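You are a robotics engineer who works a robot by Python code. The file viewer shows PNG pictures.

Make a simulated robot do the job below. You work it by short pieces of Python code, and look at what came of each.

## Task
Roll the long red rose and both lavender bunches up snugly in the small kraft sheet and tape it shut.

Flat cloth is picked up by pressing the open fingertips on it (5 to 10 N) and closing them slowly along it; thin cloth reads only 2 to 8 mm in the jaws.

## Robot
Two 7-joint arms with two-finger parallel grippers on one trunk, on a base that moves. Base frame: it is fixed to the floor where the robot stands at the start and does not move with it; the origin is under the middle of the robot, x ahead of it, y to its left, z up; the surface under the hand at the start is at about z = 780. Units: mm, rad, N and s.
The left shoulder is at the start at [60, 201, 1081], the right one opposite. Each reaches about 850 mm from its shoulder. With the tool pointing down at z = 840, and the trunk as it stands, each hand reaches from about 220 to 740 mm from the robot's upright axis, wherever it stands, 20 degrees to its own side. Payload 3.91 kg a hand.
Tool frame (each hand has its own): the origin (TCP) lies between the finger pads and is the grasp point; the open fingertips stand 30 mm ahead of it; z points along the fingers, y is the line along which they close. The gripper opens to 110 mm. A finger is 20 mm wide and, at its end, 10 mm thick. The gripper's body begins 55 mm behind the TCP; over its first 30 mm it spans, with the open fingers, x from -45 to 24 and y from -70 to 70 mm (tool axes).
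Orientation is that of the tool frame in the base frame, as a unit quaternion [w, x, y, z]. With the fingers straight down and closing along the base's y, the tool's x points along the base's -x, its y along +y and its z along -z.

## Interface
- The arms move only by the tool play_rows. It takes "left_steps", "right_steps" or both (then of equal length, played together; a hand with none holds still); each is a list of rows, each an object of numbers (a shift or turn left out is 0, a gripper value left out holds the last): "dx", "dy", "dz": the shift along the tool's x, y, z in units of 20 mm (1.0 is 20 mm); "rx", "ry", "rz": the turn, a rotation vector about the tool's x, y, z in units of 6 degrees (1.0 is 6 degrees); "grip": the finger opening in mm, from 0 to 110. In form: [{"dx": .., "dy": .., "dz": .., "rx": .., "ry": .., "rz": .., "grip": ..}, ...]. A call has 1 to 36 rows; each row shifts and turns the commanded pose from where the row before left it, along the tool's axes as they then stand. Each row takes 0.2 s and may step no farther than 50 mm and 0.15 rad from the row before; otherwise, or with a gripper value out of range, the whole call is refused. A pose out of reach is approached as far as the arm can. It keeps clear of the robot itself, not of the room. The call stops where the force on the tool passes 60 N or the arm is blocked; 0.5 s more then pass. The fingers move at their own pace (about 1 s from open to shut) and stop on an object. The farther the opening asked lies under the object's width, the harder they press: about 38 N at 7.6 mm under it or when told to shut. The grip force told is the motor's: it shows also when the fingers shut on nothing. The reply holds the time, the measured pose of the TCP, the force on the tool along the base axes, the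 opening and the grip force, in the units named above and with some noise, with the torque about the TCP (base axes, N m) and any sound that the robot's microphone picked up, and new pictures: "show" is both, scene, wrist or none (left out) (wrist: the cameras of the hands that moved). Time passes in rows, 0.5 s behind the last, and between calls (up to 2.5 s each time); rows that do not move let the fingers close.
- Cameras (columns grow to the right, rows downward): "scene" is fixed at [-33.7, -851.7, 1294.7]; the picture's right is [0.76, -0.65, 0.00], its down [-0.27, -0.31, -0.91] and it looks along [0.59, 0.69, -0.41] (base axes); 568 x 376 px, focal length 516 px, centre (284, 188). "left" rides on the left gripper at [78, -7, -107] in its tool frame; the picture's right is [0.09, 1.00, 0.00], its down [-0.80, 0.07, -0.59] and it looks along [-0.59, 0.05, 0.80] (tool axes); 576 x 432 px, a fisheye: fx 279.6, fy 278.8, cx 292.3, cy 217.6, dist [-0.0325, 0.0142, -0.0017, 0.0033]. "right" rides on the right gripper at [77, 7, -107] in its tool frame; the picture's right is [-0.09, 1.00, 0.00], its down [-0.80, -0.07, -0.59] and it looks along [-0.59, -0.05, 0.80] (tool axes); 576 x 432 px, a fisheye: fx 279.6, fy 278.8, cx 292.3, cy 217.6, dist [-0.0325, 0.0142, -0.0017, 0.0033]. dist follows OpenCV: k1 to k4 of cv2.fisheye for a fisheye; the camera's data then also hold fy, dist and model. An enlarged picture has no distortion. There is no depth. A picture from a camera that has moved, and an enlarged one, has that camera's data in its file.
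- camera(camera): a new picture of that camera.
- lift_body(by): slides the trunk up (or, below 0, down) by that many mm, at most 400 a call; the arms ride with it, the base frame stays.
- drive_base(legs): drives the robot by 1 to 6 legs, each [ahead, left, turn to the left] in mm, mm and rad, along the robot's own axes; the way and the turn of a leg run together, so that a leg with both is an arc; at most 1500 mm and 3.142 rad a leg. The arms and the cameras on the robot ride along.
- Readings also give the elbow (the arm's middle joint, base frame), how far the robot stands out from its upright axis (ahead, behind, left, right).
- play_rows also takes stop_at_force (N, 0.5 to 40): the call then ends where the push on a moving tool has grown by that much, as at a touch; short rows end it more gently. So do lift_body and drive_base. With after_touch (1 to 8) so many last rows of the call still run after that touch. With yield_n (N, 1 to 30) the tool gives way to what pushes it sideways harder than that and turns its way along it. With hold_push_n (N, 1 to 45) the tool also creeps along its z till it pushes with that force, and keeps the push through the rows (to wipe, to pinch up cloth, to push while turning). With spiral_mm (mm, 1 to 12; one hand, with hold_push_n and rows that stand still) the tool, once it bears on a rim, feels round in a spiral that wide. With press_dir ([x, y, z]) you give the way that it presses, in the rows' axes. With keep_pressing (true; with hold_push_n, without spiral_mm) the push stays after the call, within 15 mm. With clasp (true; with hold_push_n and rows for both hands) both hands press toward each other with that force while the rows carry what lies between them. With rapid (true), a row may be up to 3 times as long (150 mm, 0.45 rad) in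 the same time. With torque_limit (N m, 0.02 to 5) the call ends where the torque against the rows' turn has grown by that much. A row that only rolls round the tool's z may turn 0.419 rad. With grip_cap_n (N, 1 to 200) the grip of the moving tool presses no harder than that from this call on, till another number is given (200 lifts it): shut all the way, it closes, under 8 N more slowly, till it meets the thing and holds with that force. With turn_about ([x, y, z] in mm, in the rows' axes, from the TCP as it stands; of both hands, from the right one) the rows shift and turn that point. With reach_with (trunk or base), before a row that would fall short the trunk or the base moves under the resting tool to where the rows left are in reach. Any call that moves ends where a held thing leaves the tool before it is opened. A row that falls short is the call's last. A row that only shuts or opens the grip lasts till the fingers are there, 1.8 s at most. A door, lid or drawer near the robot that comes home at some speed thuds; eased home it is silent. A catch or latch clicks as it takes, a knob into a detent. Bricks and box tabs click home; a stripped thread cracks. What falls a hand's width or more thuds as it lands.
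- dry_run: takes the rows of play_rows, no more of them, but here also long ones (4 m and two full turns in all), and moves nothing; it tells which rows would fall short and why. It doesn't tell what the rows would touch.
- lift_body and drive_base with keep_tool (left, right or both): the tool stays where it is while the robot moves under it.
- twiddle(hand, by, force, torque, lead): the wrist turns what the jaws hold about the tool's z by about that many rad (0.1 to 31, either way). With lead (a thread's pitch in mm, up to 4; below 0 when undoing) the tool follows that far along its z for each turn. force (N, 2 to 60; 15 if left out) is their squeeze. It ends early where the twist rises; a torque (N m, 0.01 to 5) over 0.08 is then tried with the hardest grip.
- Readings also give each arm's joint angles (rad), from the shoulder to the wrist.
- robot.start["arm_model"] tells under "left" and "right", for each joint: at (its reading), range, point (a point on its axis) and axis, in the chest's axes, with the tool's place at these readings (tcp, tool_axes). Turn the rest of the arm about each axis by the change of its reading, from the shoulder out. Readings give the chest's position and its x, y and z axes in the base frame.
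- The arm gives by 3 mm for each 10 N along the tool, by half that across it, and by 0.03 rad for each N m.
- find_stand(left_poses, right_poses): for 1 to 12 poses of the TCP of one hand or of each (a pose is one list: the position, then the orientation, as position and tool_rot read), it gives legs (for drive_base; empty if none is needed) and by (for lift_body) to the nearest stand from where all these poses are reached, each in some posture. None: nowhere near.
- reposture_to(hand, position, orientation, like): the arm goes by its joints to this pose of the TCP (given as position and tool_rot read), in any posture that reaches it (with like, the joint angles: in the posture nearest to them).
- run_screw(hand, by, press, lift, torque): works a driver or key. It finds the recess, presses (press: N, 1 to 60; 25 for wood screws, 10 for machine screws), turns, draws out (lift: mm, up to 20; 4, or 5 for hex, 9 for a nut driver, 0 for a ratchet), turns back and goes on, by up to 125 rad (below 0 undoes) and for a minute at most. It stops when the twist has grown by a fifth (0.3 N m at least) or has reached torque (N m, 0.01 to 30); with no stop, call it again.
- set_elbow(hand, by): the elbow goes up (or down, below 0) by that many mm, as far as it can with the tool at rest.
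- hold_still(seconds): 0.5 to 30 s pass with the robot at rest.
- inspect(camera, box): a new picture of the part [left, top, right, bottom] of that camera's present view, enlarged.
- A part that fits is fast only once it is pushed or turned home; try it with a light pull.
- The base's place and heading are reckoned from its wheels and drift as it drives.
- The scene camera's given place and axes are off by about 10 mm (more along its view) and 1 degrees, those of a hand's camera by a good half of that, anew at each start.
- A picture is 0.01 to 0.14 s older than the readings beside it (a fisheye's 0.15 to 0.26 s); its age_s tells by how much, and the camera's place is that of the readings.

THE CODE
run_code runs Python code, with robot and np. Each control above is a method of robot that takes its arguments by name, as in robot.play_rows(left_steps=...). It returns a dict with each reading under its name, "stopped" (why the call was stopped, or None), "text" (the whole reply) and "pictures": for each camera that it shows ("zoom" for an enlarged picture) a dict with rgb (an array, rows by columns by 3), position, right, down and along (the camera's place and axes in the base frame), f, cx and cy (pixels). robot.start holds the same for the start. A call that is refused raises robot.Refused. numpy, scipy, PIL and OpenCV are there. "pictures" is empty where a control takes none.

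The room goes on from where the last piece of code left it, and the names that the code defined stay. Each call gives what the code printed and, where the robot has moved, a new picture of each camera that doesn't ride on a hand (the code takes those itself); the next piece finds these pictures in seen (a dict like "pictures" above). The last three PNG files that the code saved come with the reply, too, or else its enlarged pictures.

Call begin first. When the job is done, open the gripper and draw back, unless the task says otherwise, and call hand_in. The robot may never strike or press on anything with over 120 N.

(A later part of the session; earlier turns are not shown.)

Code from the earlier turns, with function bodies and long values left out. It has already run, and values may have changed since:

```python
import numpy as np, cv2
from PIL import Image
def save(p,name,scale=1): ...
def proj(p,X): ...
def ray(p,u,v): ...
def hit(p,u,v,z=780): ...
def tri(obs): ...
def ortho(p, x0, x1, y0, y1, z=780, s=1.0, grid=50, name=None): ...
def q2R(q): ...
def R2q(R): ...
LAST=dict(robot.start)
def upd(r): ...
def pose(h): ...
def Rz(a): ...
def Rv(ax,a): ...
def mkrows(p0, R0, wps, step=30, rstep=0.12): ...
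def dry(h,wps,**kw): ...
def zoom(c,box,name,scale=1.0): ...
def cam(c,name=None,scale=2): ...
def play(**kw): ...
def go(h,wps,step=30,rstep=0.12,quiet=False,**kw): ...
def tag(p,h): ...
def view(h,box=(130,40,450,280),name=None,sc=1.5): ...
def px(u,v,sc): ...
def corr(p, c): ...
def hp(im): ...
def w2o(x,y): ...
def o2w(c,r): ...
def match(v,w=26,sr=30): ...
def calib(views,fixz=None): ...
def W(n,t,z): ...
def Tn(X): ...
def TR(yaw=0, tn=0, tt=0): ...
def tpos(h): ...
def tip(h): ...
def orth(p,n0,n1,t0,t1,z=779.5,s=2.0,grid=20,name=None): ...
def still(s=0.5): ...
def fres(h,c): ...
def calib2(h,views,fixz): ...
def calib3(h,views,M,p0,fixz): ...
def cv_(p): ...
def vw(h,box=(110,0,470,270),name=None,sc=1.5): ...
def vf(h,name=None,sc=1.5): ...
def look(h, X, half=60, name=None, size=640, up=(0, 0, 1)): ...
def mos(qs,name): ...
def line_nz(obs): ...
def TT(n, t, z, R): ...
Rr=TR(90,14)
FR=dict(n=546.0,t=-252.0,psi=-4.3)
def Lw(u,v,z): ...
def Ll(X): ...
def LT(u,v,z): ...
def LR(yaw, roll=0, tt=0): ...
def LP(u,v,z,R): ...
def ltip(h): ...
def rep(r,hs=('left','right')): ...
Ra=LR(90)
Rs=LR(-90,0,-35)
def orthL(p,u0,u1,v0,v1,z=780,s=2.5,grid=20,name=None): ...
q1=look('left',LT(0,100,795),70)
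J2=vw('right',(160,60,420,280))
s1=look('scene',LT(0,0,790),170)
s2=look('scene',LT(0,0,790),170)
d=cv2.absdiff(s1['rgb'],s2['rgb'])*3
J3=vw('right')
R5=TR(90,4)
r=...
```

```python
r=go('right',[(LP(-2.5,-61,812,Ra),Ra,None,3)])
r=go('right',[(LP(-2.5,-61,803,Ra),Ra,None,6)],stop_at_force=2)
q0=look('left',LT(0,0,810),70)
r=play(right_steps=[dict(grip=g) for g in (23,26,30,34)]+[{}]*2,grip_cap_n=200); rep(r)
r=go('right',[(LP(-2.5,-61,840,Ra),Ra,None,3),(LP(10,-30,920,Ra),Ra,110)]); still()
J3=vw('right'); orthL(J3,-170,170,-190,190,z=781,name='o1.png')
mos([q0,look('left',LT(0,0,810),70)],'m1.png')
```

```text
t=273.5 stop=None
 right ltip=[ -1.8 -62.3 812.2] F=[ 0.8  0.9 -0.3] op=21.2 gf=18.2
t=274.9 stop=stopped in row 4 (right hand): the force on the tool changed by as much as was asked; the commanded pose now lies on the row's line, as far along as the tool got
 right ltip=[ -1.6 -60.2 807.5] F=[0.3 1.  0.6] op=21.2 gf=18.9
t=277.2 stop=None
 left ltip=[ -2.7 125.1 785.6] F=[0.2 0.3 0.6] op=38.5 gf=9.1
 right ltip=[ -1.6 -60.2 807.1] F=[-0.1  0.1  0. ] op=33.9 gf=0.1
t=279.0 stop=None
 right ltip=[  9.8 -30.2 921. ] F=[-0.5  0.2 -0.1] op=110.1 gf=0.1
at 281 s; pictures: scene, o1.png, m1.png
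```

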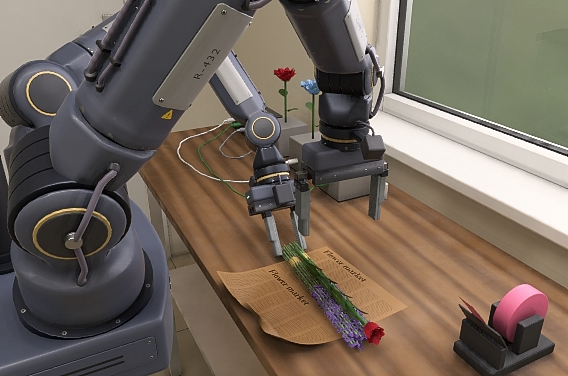

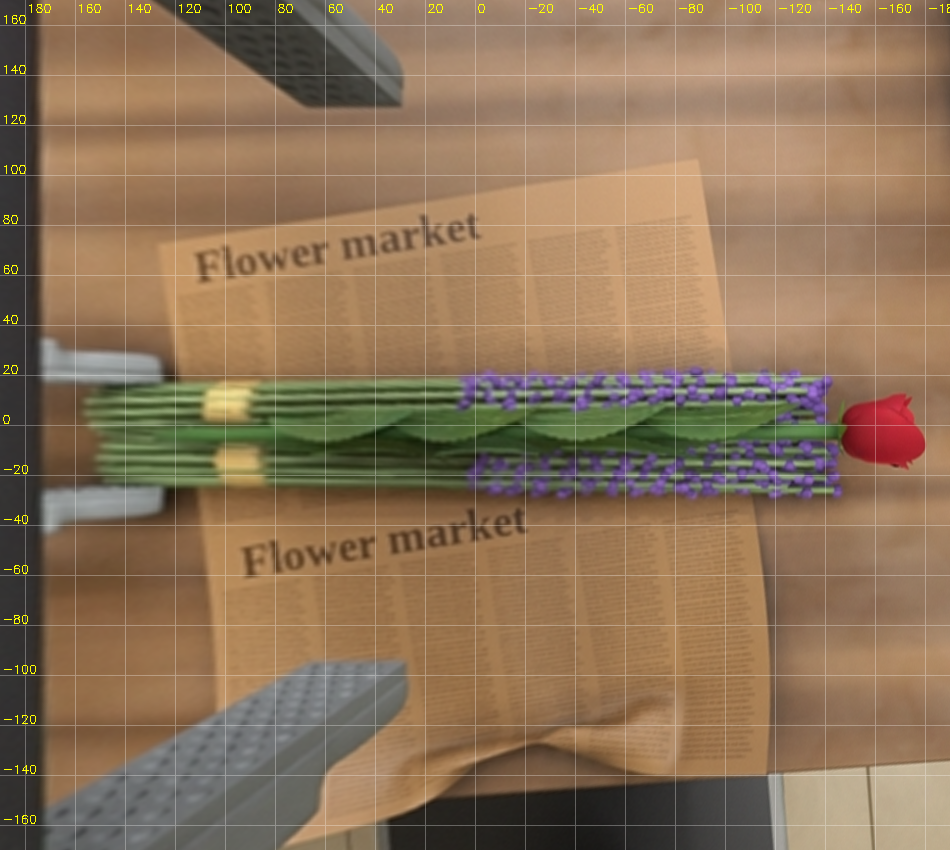

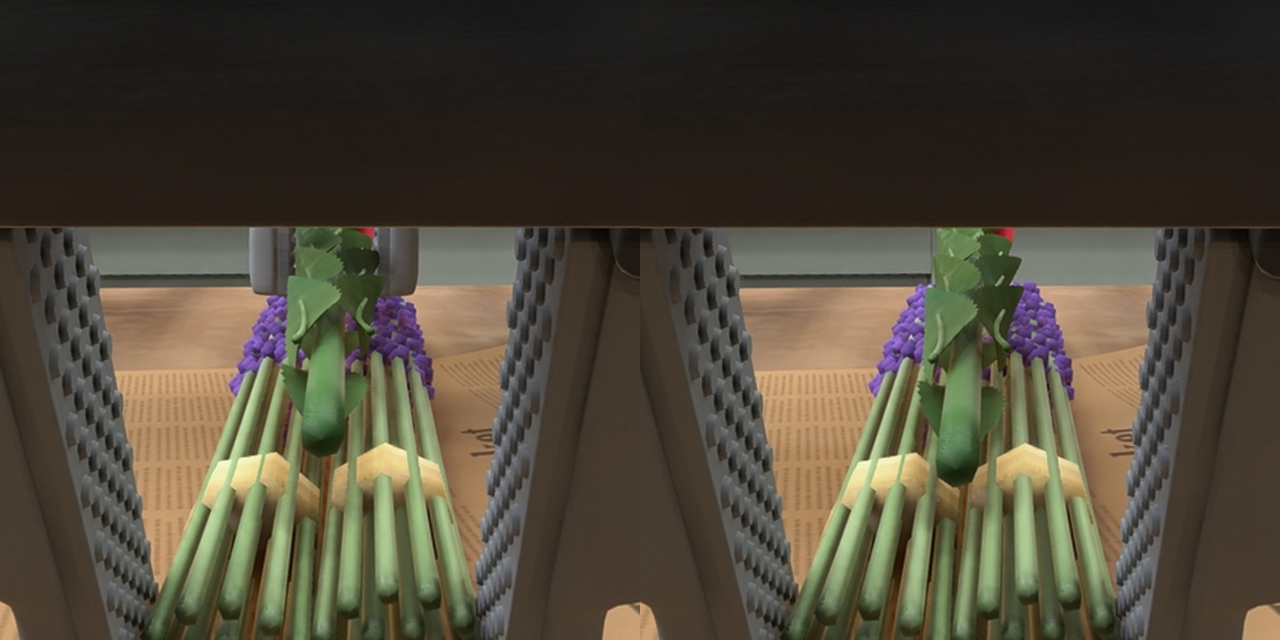

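```python
Rb=LR(8.95); Rc=LR(0)
r=go('right',[(LP(65,10,860,Rb),Rb,96),(LP(64.8,15.1,800,Rb),Rb,96),(LP(64.8,15.1,787,Rb),Rb,None,3)])
r=go('right',[(LP(64.8,15.1,778,Rb),Rb)],step=1.5,stop_at_force=3)
z0=ltip('right')[2]
r=play(right_steps=[{}]*3,hold_push_n=5); rep(r)
z0=ltip('right')[2]
r=go('right',[(LP(93,1.5,z0,Rc),Rc,None,14)],hold_push_n=5)
r=go('right',[(LP(93,1.5,800,Rc),Rc,None,3),(LP(60,0,920,Rc),Rc,110)]); still()
J3=vw('right'); orthL(J3,-170,170,-190,190,z=781,name='o1.png')
```

```text
t=286.7 stop=None
 right ltip=[ 65.8  14.9 787.9] F=[-0.2  0.8 -0.6] op=95.8 gf=0.0
t=288.6 stop=stopped in row 7 (right hand): the force on the tool changed by as much as was asked; the commanded pose now lies on the row's line, as far along as the tool got
 right ltip=[ 64.   14.9 781.6] F=[ 1.  -0.5 -1.5] op=95.8 gf=0.0
t=289.4 stop=None
 left ltip=[ -2.9 125.4 785.5] F=[0.3 0.1 0.8] op=38.5 gf=8.4
 right ltip=[ 64.6  14.7 781.3] F=[-1.2 -0.1  4.4] op=95.8 gf=0.0
t=292.8 stop=None
 right ltip=[ 93.1   3.7 780.9] F=[-1.3 -0.4  4.2] op=95.8 gf=0.1
t=294.9 stop=None
 right ltip=[ 59.7  -1.1 918.5] F=[-0.7  0.3 -0.3] op=109.9 gf=0.0
at 295 s; pictures: scene, o1.png
```

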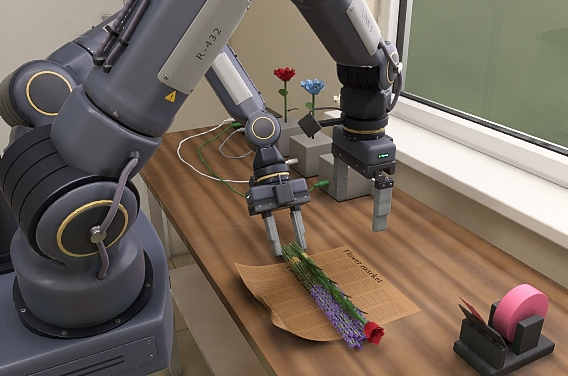

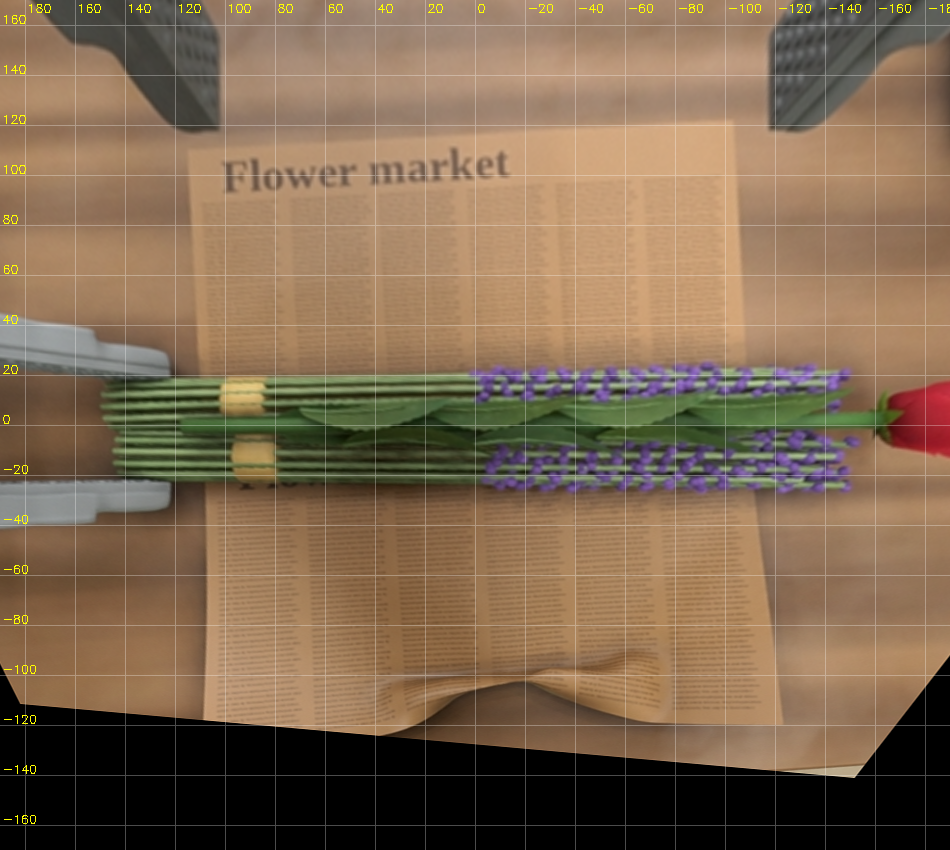

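```python
Rb=LR(3); Rc=LR(-2.5)
r=go('right',[(LP(92,5,800,Rb),Rb,100),(LP(92,5,786,Rb),Rb,None,3)])
r=go('right',[(LP(92,5,778,Rb),Rb)],step=1.5,stop_at_force=3)
r=play(right_steps=[{}]*3,hold_push_n=7)
z0=ltip('right')[2]
r=go('right',[(LP(95.5,-1,z0,Rc),Rc,None,8)],hold_push_n=7)
r=go('right',[(LP(95.5,-1,800,Rc),Rc,None,3),(LP(30,0,930,Rc),Rc,110)]); still()
J3=vw('right'); orthL(J3,-170,170,-190,190,z=781,name='o1.png')
look('scene',LT(-50,0,800),140,'m1.png',size=900);
```

```text
t=299.4 stop=None
 right ltip=[ 91.9   5.8 784. ] F=[ 0.2  1.1 -0.4] op=100.1 gf=0.1
t=300.9 stop=stopped in row 5 (right hand): the force on the tool changed by as much as was asked; the commanded pose now lies on the row's line, as far along as the tool got
 right ltip=[ 91.8   3.9 781.8] F=[-0.1  0.3  0.3] op=100.1 gf=0.0
t=303.7 stop=None
 right ltip=[ 95.6   1.6 780.8] F=[-0.7  0.8  6.2] op=99.6 gf=0.1
t=305.8 stop=None
 right ltip=[ 29.   -2.6 926.4] F=[-0.2  0.6  0.8] op=109.9 gf=0.0
at 307 s; pictures: scene, o1.png, m1.png
```

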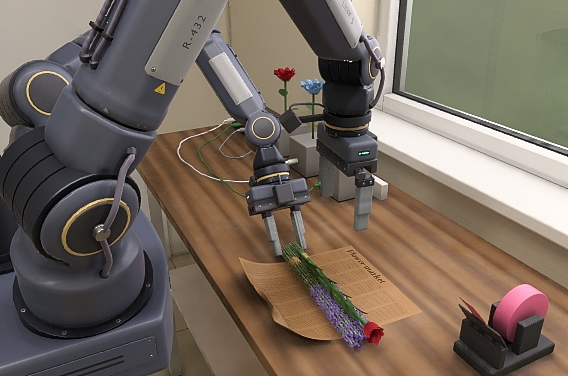

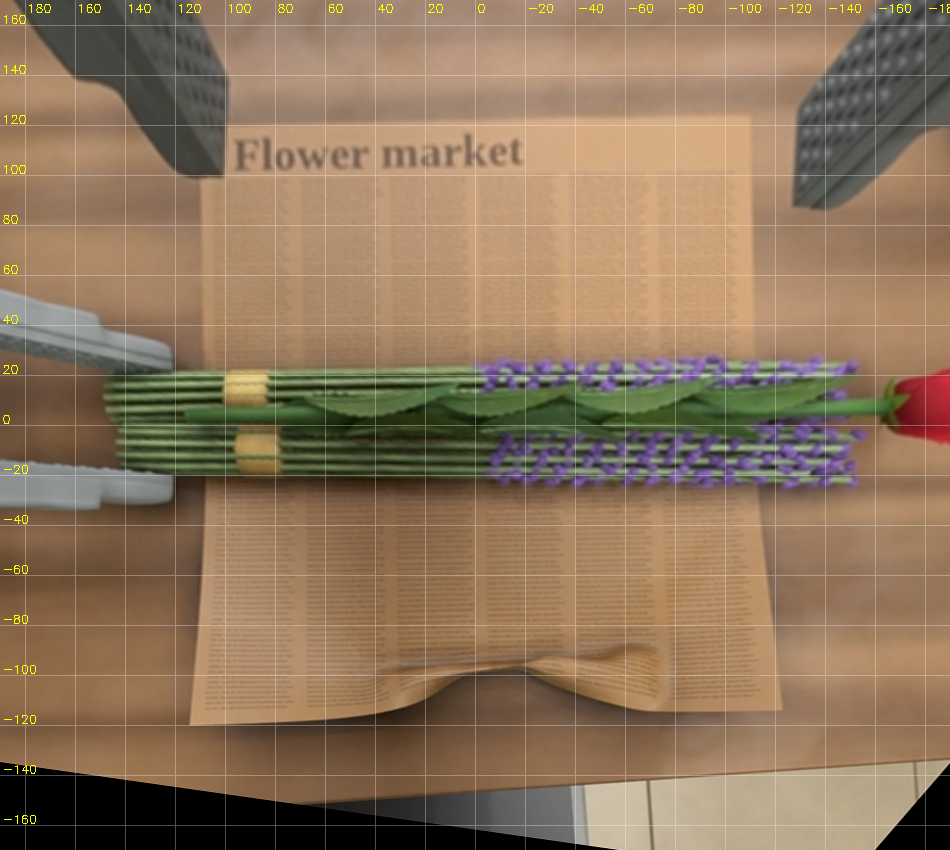

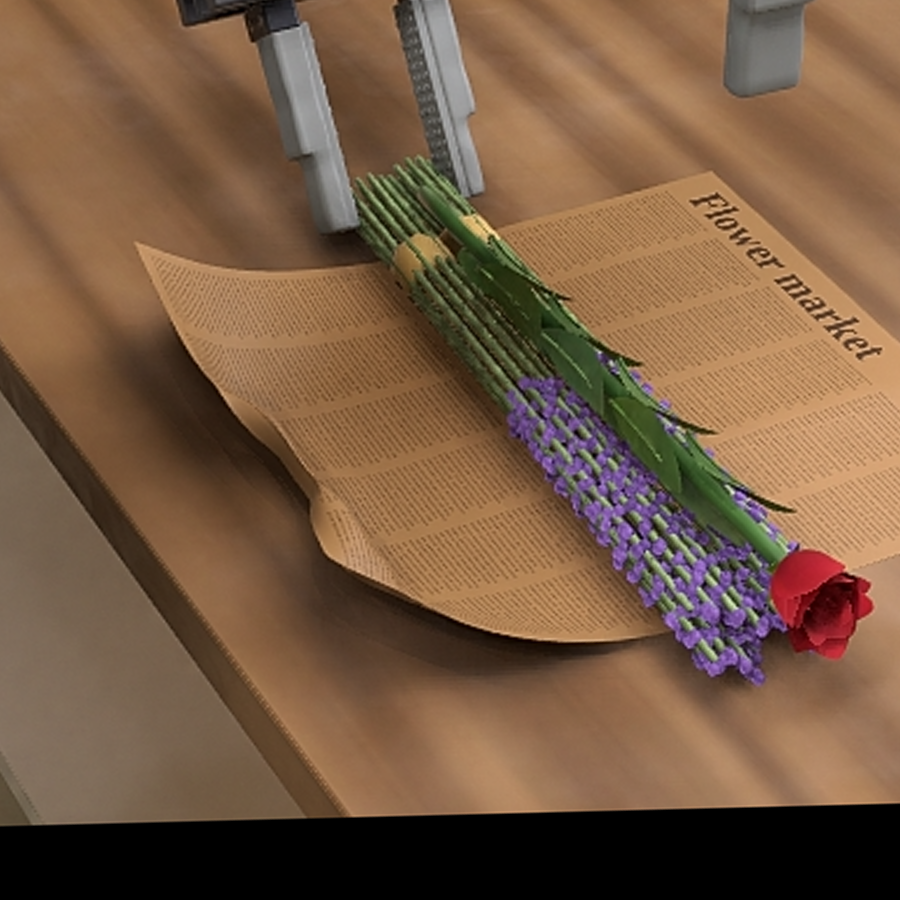

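```python
r=upd(robot.drive_base(legs=[[-75,-120,0]],keep_tool='both')); rep(r); print(LAST['robot x, y, heading'],Tn(np.r_[LAST['robot x, y, heading'][:2],0]))
still()
J3=vw('right'); orthL(J3,-170,170,-190,190,z=781,name='o1.png')
for h,yaw,v in(('right',90,-50),('left',-90,50)):
    for roll in(-45,-30,30,45,60):
        R=LR(yaw,roll); p,R0=pose(h)
        print(h,roll,robot.dry_run(**{h+'_steps':mkrows(p,R0,[(LP(0,v*3,900,LR(yaw)),LR(yaw)),(LP(0,v,800,R),R)],step=100,rstep=0.3)})['text'][:200])
```

```text
t=312.6 stop=None
 left ltip=[ -4.8 124.9 785.4] F=[-0.3  0.4  2. ] op=38.5 gf=9.0
 right ltip=[ 29.3  -1.8 926. ] F=[0.2 0.5 1. ] op=109.9 gf=0.0
[-9.9, -250.0, -0.249] [  52.15649744 -244.69922308    0.        ]
right -45 every row is in reach
right -30 every row is in reach
right 30 every row is in reach
right 45 every row is in reach
right 60 right hand would fall short: row 10 (row 10: joint 6 at its end (1 is at the shoulder); short by 22.0 mm and 0.14 rad; no clear posture reaches the last pose from here; it does with the base 100.0 mm 
left -45 every row is in reach
left -30 every row is in reach
left 30 left hand would fall short: row 4, 5 (row 4: the arm would meet the other arm; short by 10.0 mm and 0.035 rad; no clear posture reaches the last pose from here; it does with the base 0.0 mm ahead and 
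left 45 left hand would fall short: row 6 (row 6: the arm would meet the other arm; short by 20.0 mm and 0.105 rad; no clear posture reaches the last pose from here; it does with the base 71.0 mm ahead and -7
left 60 left hand would fall short: row 7 (row 7: joint 6 at its end (1 is at the shoulder); short by 34.0 mm and 0.244 rad; no clear posture reaches the last pose from here; it does with the base 71.0 mm ahe
at 314 s; pictures: scene, o1.png
```

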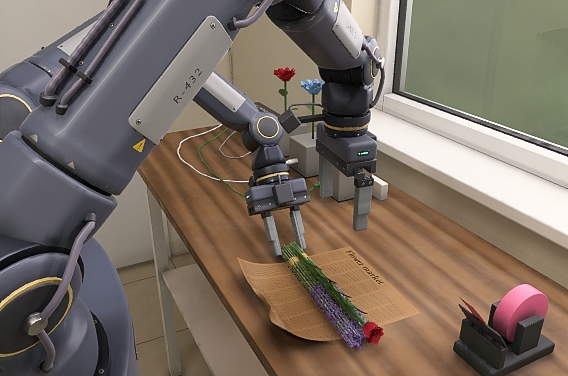

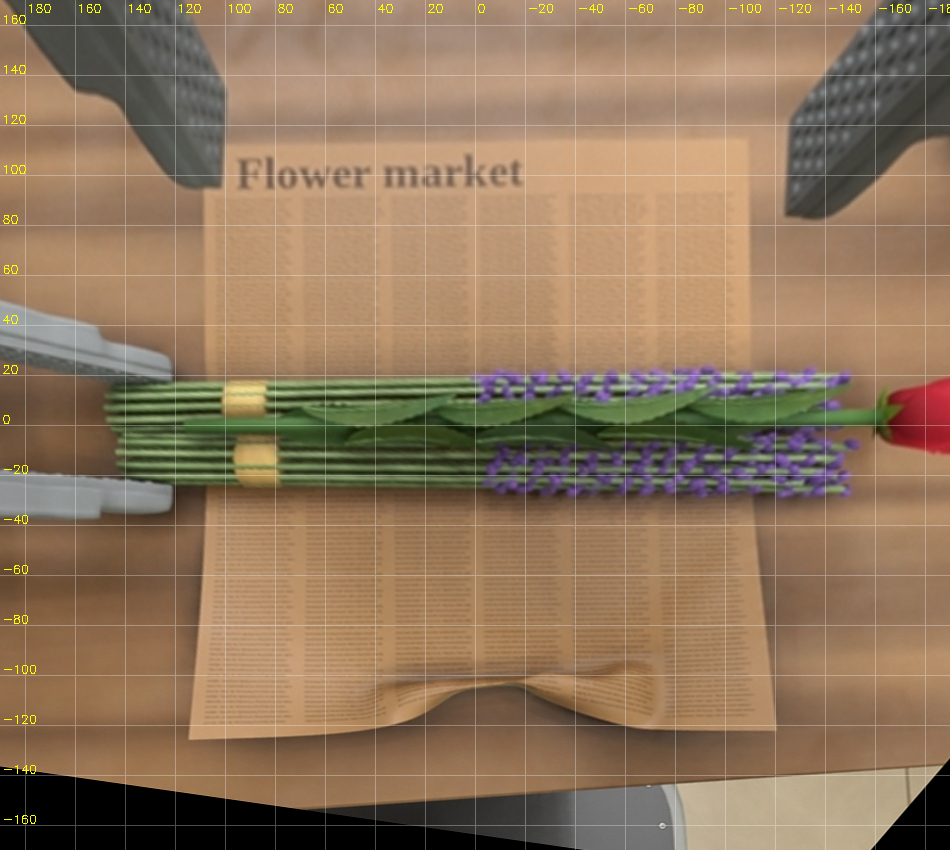

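```python
FR.update(n=542.0,t=-251.7)
Rb=LR(0); Rc=LR(-1.5)
r=go('right',[(LP(92,0,800,Rb),Rb,100),(LP(92,0,786,Rb),Rb,None,3)],quiet=True)
r=go('right',[(LP(92,0,778,Rb),Rb)],step=1.5,stop_at_force=3)
r=play(right_steps=[{}]*2,hold_push_n=7)
z0=ltip('right')[2]
r=go('right',[(LP(101,-1,z0,Rc),Rc,None,5)],hold_push_n=7)
r=go('right',[(LP(101,-1,800,Rc),Rc,None,2),(LP(30,0,900,Rc),Rc,110)],quiet=True)
J3=vw('right'); orthL(J3,-130,150,-190,190,z=781,name='o1.png')
Rw=LR(90,-25)
r=go('right',[(LP(-100,-55,900,LR(90)),LR(90),0),(LP(-140,-55,830,Rw),Rw,0),(LP(-135,-55,788,Rw),Rw,0,4)],rstep=0.145)
mos([look('right',LT(-100,-30,795),60),look('scene',LT(-50,0,800),140)],'m1.png')
```

```text
t=320.8 stop=stopped in row 6 (right hand): the force on the tool changed by as much as was asked; the commanded pose now lies on the row's line, as far along as the tool got
 right ltip=[ 91.3   1.2 780.7] F=[-0.4  0.1  0. ] op=100.1 gf=0.1
t=322.9 stop=None
 right ltip=[ 98.8  -0.1 781.1] F=[-1.6  0.3  5.8] op=100.1 gf=0.1
t=330.1 stop=None
 right ltip=[-136.8  -53.4  789.1] F=[-0.3  0.4  0.5] op=0.0 gf=29.3
at 330 s; pictures: scene, o1.png, m1.png
```

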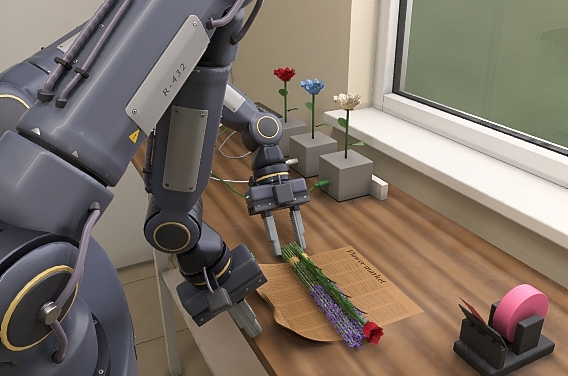

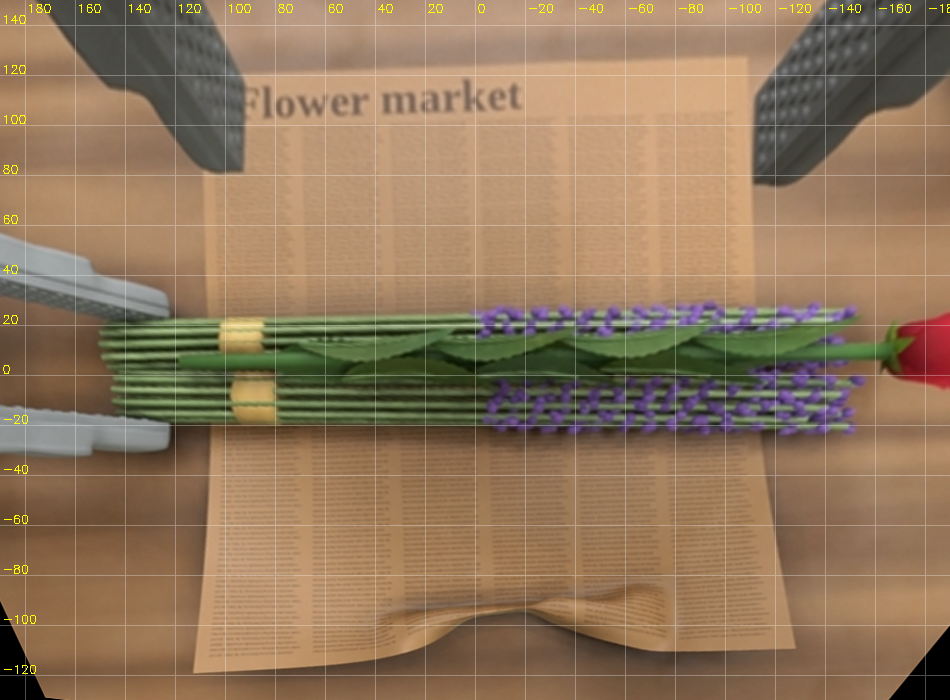

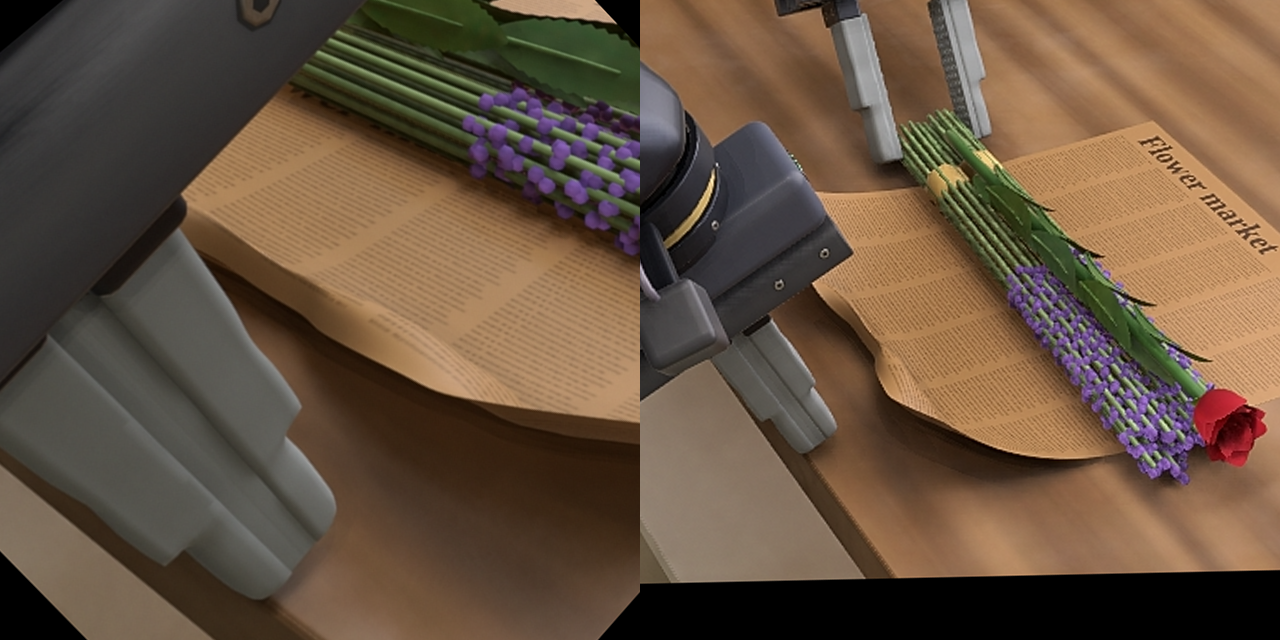

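```python
Rw=LR(90,-35)
r=go('right',[(LP(-110,-55,789,Rw),Rw,None,3),(LP(-80,-55,792,Rw),Rw,None,5)])
mos([look('right',LT(-60,-40,805),70),look('scene',LT(-30,0,810),140)],'m1.png')
r=go('right',[(LP(-55,-55,800,Rw),Rw,None,5)])
mos([look('right',LT(-40,-40,810),70),look('scene',LT(-30,0,810),140)],'m2.png')
```

```text
t=334.3 stop=None
 right ltip=[-79.6 -55.9 791.9] F=[-0.4  0.3  0.3] op=0.0 gf=29.7
t=336.6 stop=None
 right ltip=[-54.  -54.6 799.7] F=[ 0.  -0.3  0.1] op=0.0 gf=29.2
at 337 s; pictures: scene, m1.png, m2.png
```

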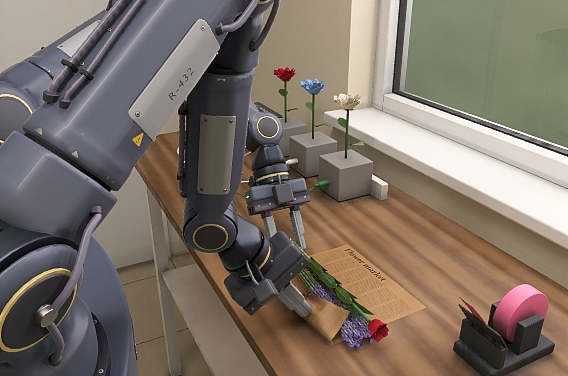

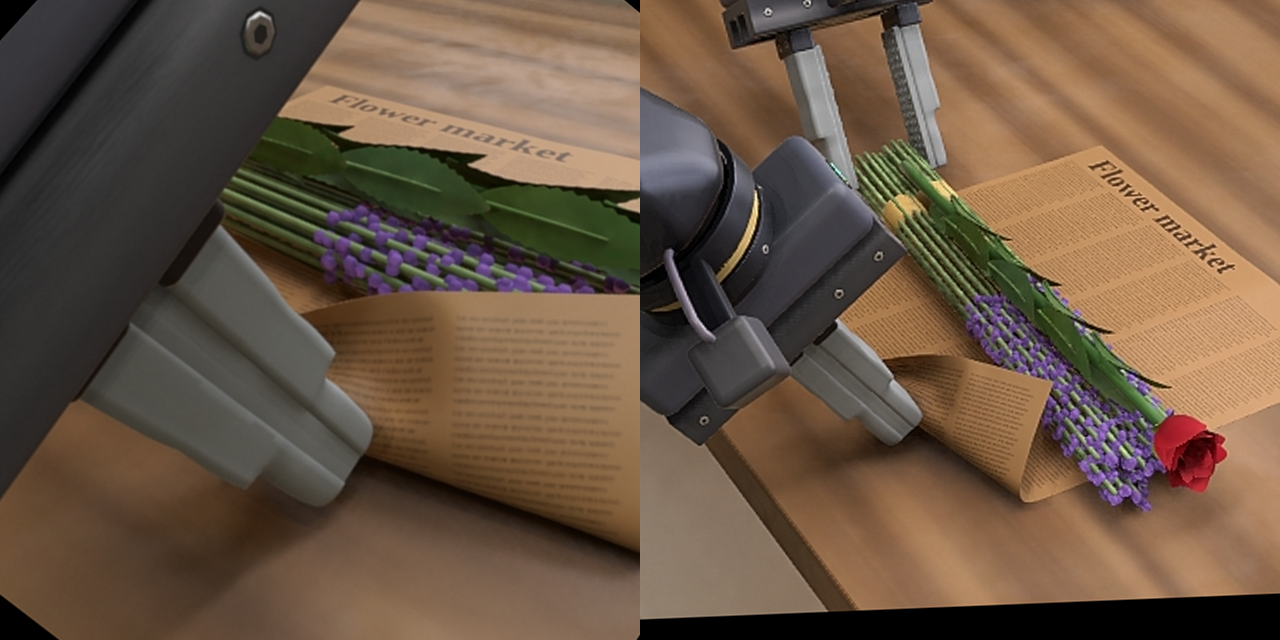

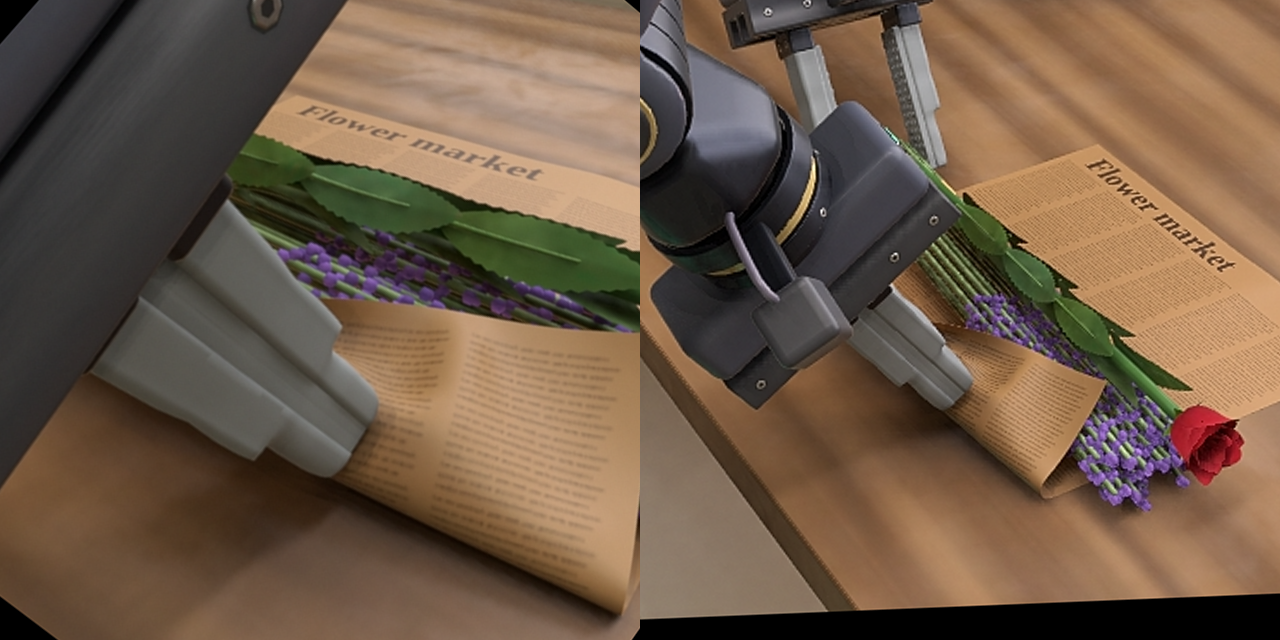

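```python
q0=look('left',LT(-15,0,800),110)
r=go('right',[(LP(-110,-55,805,Rw),Rw,None,5),(LP(-110,-55,900,LR(90)),LR(90),110),(LP(-10,-30,920,LR(90)),LR(90))]); still()
mos([q0,look('left',LT(-15,0,800),110)],'m1.png')
J3=vw('right'); orthL(J3,-140,160,-190,190,z=781,name='o1.png')
look('scene',LT(-20,0,800),150,'m2.png',size=900);
```

```text
t=343.2 stop=None
 right ltip=[ -9.4 -30.3 921.4] F=[-0.  -0.5  0.8] op=109.4 gf=0.1
at 345 s; pictures: scene, m1.png, o1.png, m2.png
```

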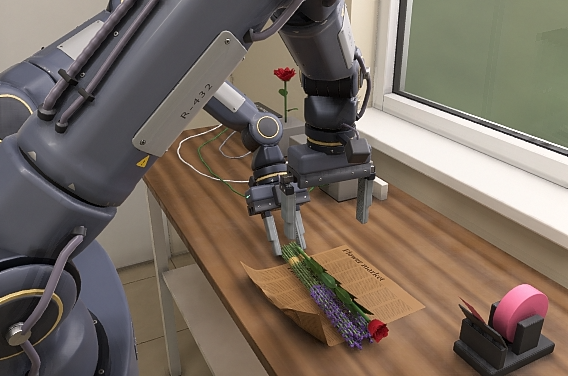

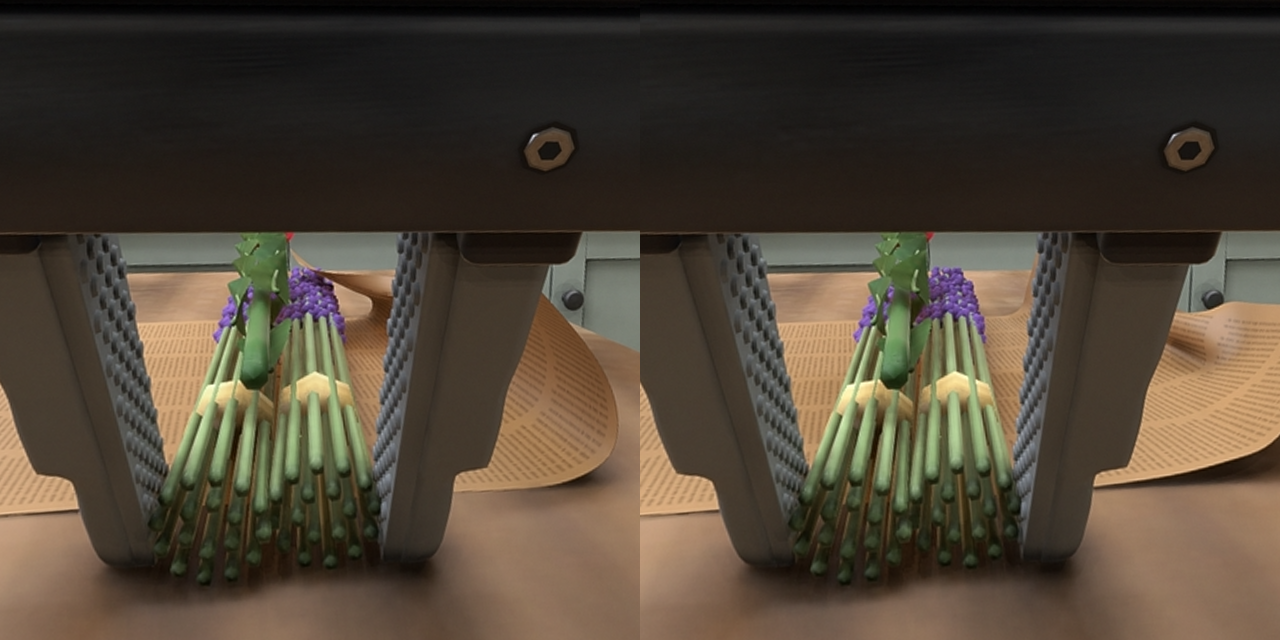

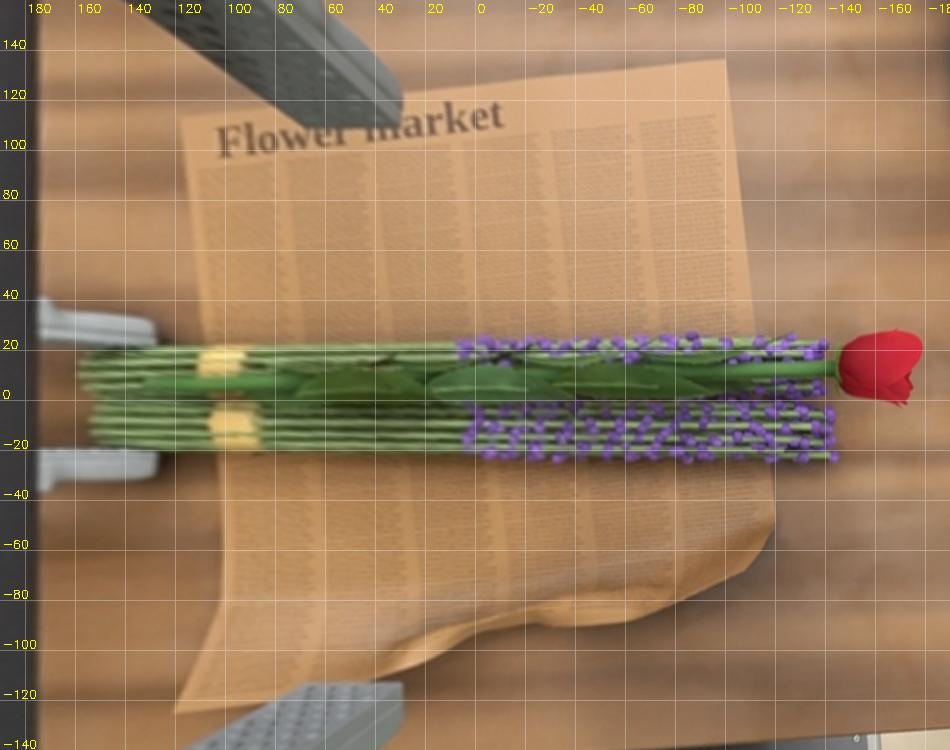

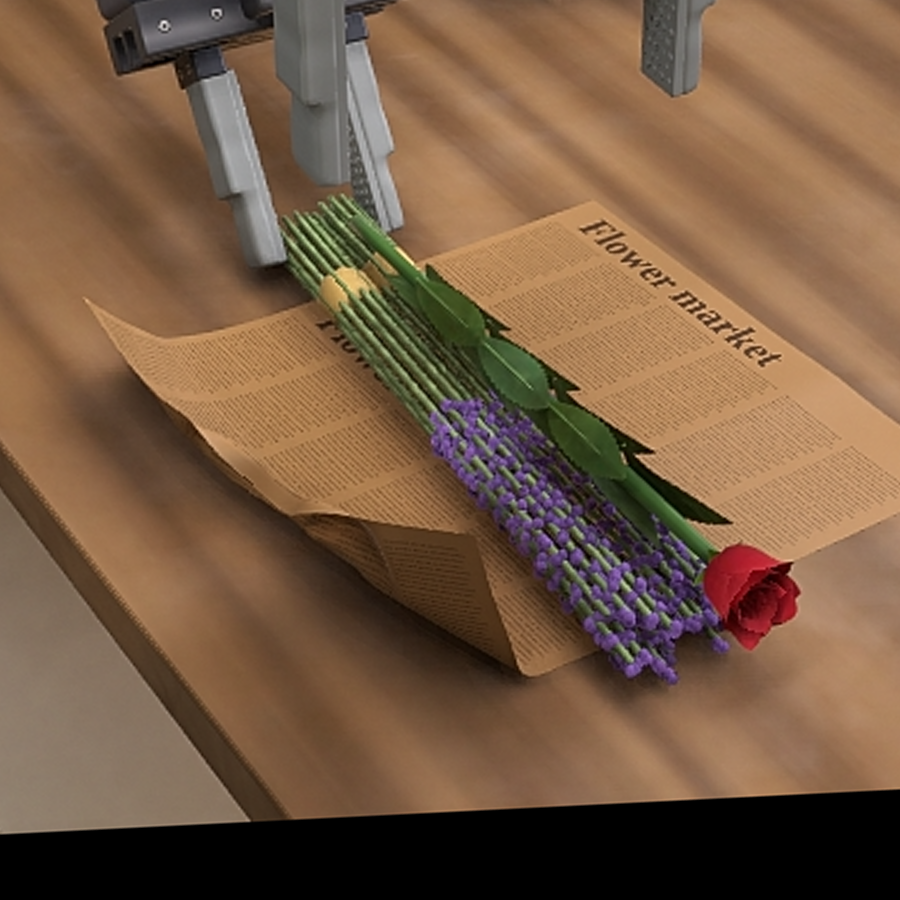

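```python
Ra=LR(90)
r=play(left_steps=[dict(grip=20)]+[{}],grip_cap_n=18); rep(r,['left'])
r=go('right',[(LP(3,-35,850,Ra),Ra,52),(LP(3,-35,830,Ra),Ra,52),(LP(3,-35,808,Ra),Ra,None,4)])
r=go('right',[(LP(3-2.5*k,-35,808,Ra),Ra,52-28*k,1) for k in np.linspace(0.15,1,7)]+[(None,None,None,2)])
r=play(right_steps=[dict(grip=36),{},{}])
r=go('right',[(LP(0,-35,850,Ra),Ra,None,3)],quiet=True)
q0=look('left',LT(0,0,800),90)
Rb=LR(6); Rc=LR(-3.5)
r=go('right',[(LP(60,-10,880,Rb),Rb,104),(LP(98,10,810,Rb),Rb,104),(LP(98,10,786,Rb),Rb,None,4)],quiet=True,rstep=0.145)
r=go('right',[(LP(98,10,778,Rb),Rb)],step=1.5,stop_at_force=3)
r=play(right_steps=[{}]*2,hold_push_n=7)
z0=ltip('right')[2]
r=go('right',[(LP(98,-3,z0,Rc),Rc,None,10)],hold_push_n=7)
r=go('right',[(LP(98,-3,800,Rc),Rc,None,2),(LP(30,0,910,Rc),Rc,110)],quiet=True); still()
J3=vw('right'); orthL(J3,-130,150,-190,190,z=781,name='o1.png')
mos([q0,look('scene',LT(-20,0,800),150)],'m1.png')
```

```text
t=352.7 stop=None
 left ltip=[ -0.7 124.8 785.6] F=[-0.   0.3  0. ] op=38.1 gf=17.8
t=354.7 stop=None
 right ltip=[  3.2 -35.2 806.8] F=[-0.3  0.4  0.2] op=52.5 gf=0.0
t=356.8 stop=None
 right ltip=[ -0.9 -34.  807.6] F=[ 0.  -0.1 -0.1] op=24.3 gf=0.1
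t=365.0 stop=stopped in row 5 (right hand): the force on the tool changed by as much as was asked; the commanded pose now lies on the row's line, as far along as the tool got
 right ltip=[ 97.5   9.7 781.4] F=[-0.1 -0.4  0.1] op=103.8 gf=0.0
t=368.0 stop=None
 right ltip=[ 99.2  -1.7 782.1] F=[1.8 1.6 8.4] op=103.5 gf=0.0
at 371 s; pictures: scene, o1.png, m1.png
```

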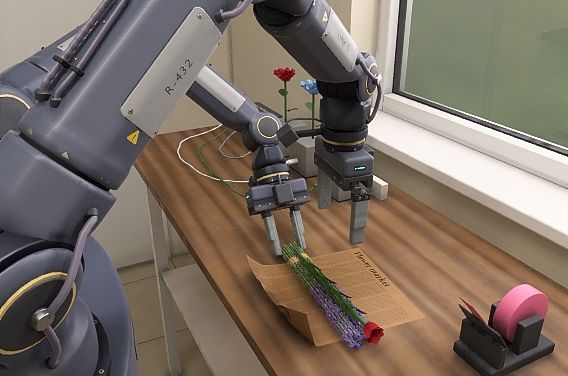

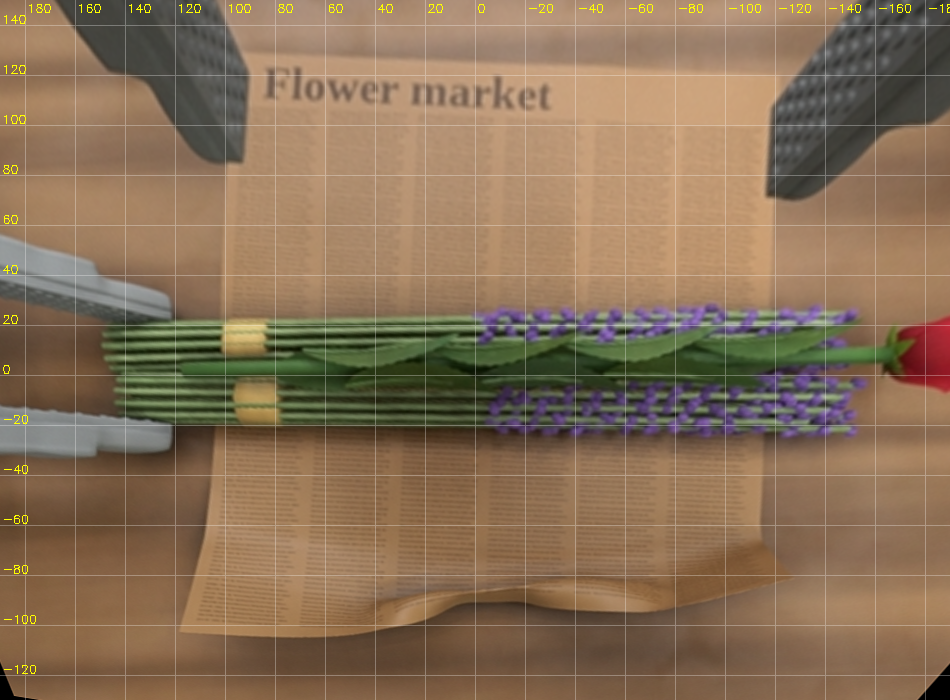

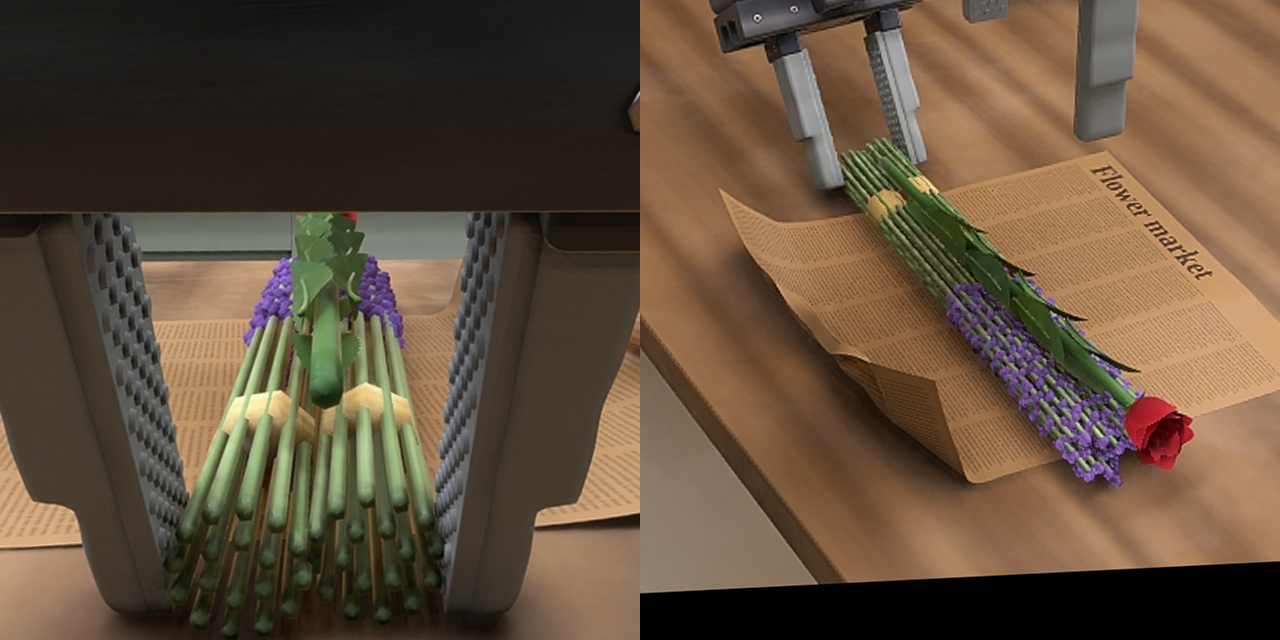

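```python
def ev(roll): a=np.radians(roll); return np.array([np.cos(a),-np.sin(a)])
def NF(u,v,z,roll,op,yaw=90,tt=0): # pose by the near finger's inner tip edge
    c=np.array([u,z])+ev(roll)*op/2; R=LR(yaw,roll,tt); return LP(c[0],v,c[1],R),R
def FF(u,v,z,roll,op,yaw=90,tt=0): # pose by the far finger's inner tip edge
    c=np.array([u,z])-ev(roll)*op/2; R=LR(yaw,roll,tt); return LP(c[0],v,c[1],R),R
r=go('right',[(LP(-40,-10,910,LR(90)),LR(90),110),NF(-130,20,840,-45,110),(*NF(-120,20,791,-45,110),None,5)],rstep=0.145); still()
K1=look('right',LT(-95,25,795),45)
mos([K1,look('scene',LT(-90,20,800),80)],'m1.png')
vf('left','l.png');
```

```text
t=378.1 stop=None
 right ltip=[-80.   20.1 829.3] F=[ 0.5 -0.  -0.4] op=109.6 gf=0.0
at 380 s; pictures: scene, m1.png, l.png
```

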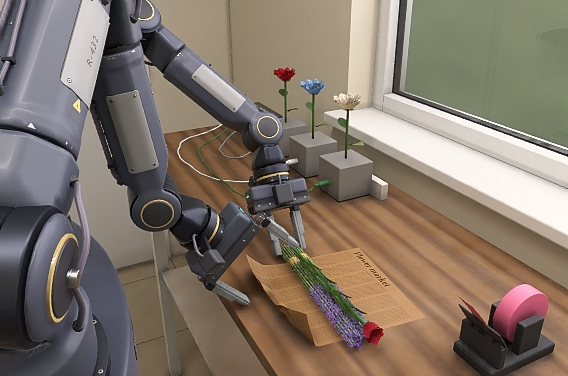

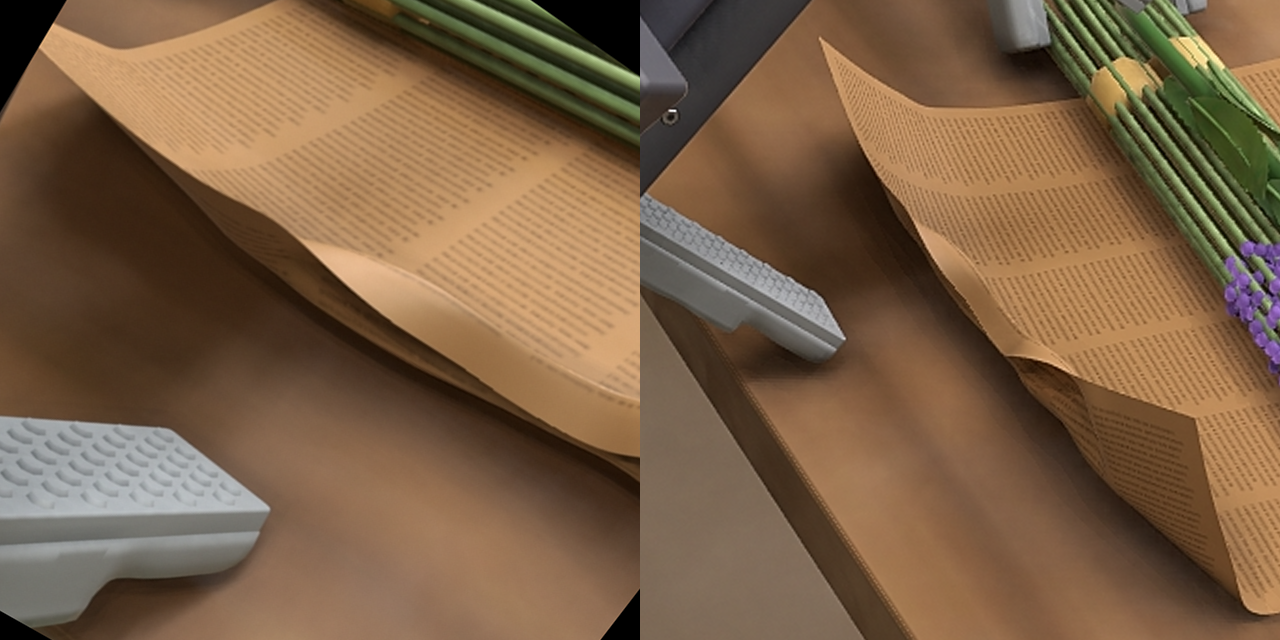

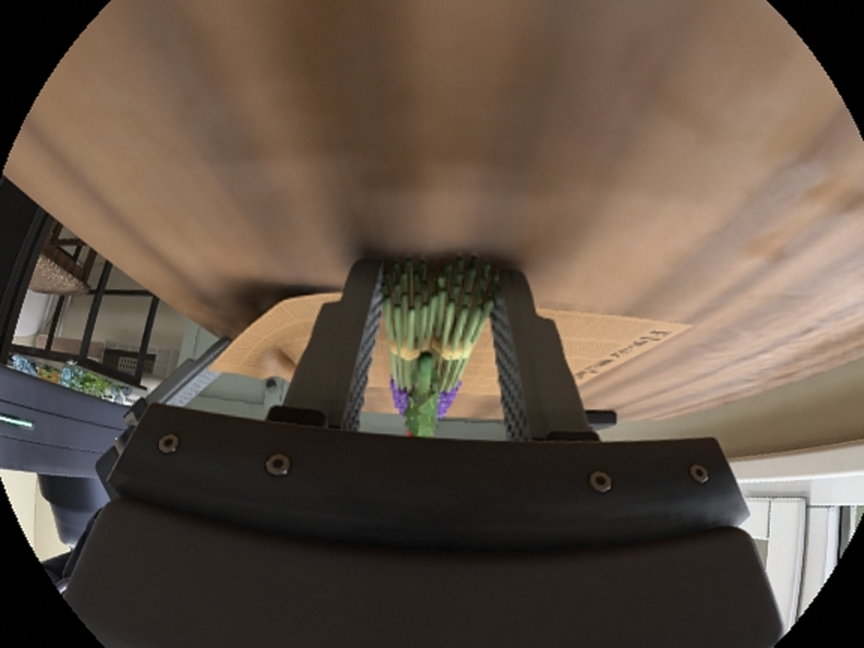

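```python
r=go('right',[(*NF(-100,12,789.5,-50,110),None,3),(*NF(-80,12,789.5,-50,110),None,5)])
a1=look('right',LT(-80,15,800),55); a2=look('scene',LT(-50,0,810),120)
r=go('right',[(*NF(-74,12,798,-50,110),None,3),(*NF(-67,12,810,-50,110),None,4)])
b1=look('right',LT(-65,15,810),55); b2=look('scene',LT(-50,0,810),120)
mos([a1,a2],'m1.png'); mos([b1,b2],'m2.png')
```

```text
t=383.6 stop=None
 right ltip=[-44.8  11.6 832.1] F=[ 0.3 -0.6  0.6] op=109.6 gf=0.1
t=385.7 stop=None
 right ltip=[-33.9  12.4 852.3] F=[-0.2 -0.5 -0.2] op=109.6 gf=0.0
at 386 s; pictures: scene, m1.png, m2.png
```

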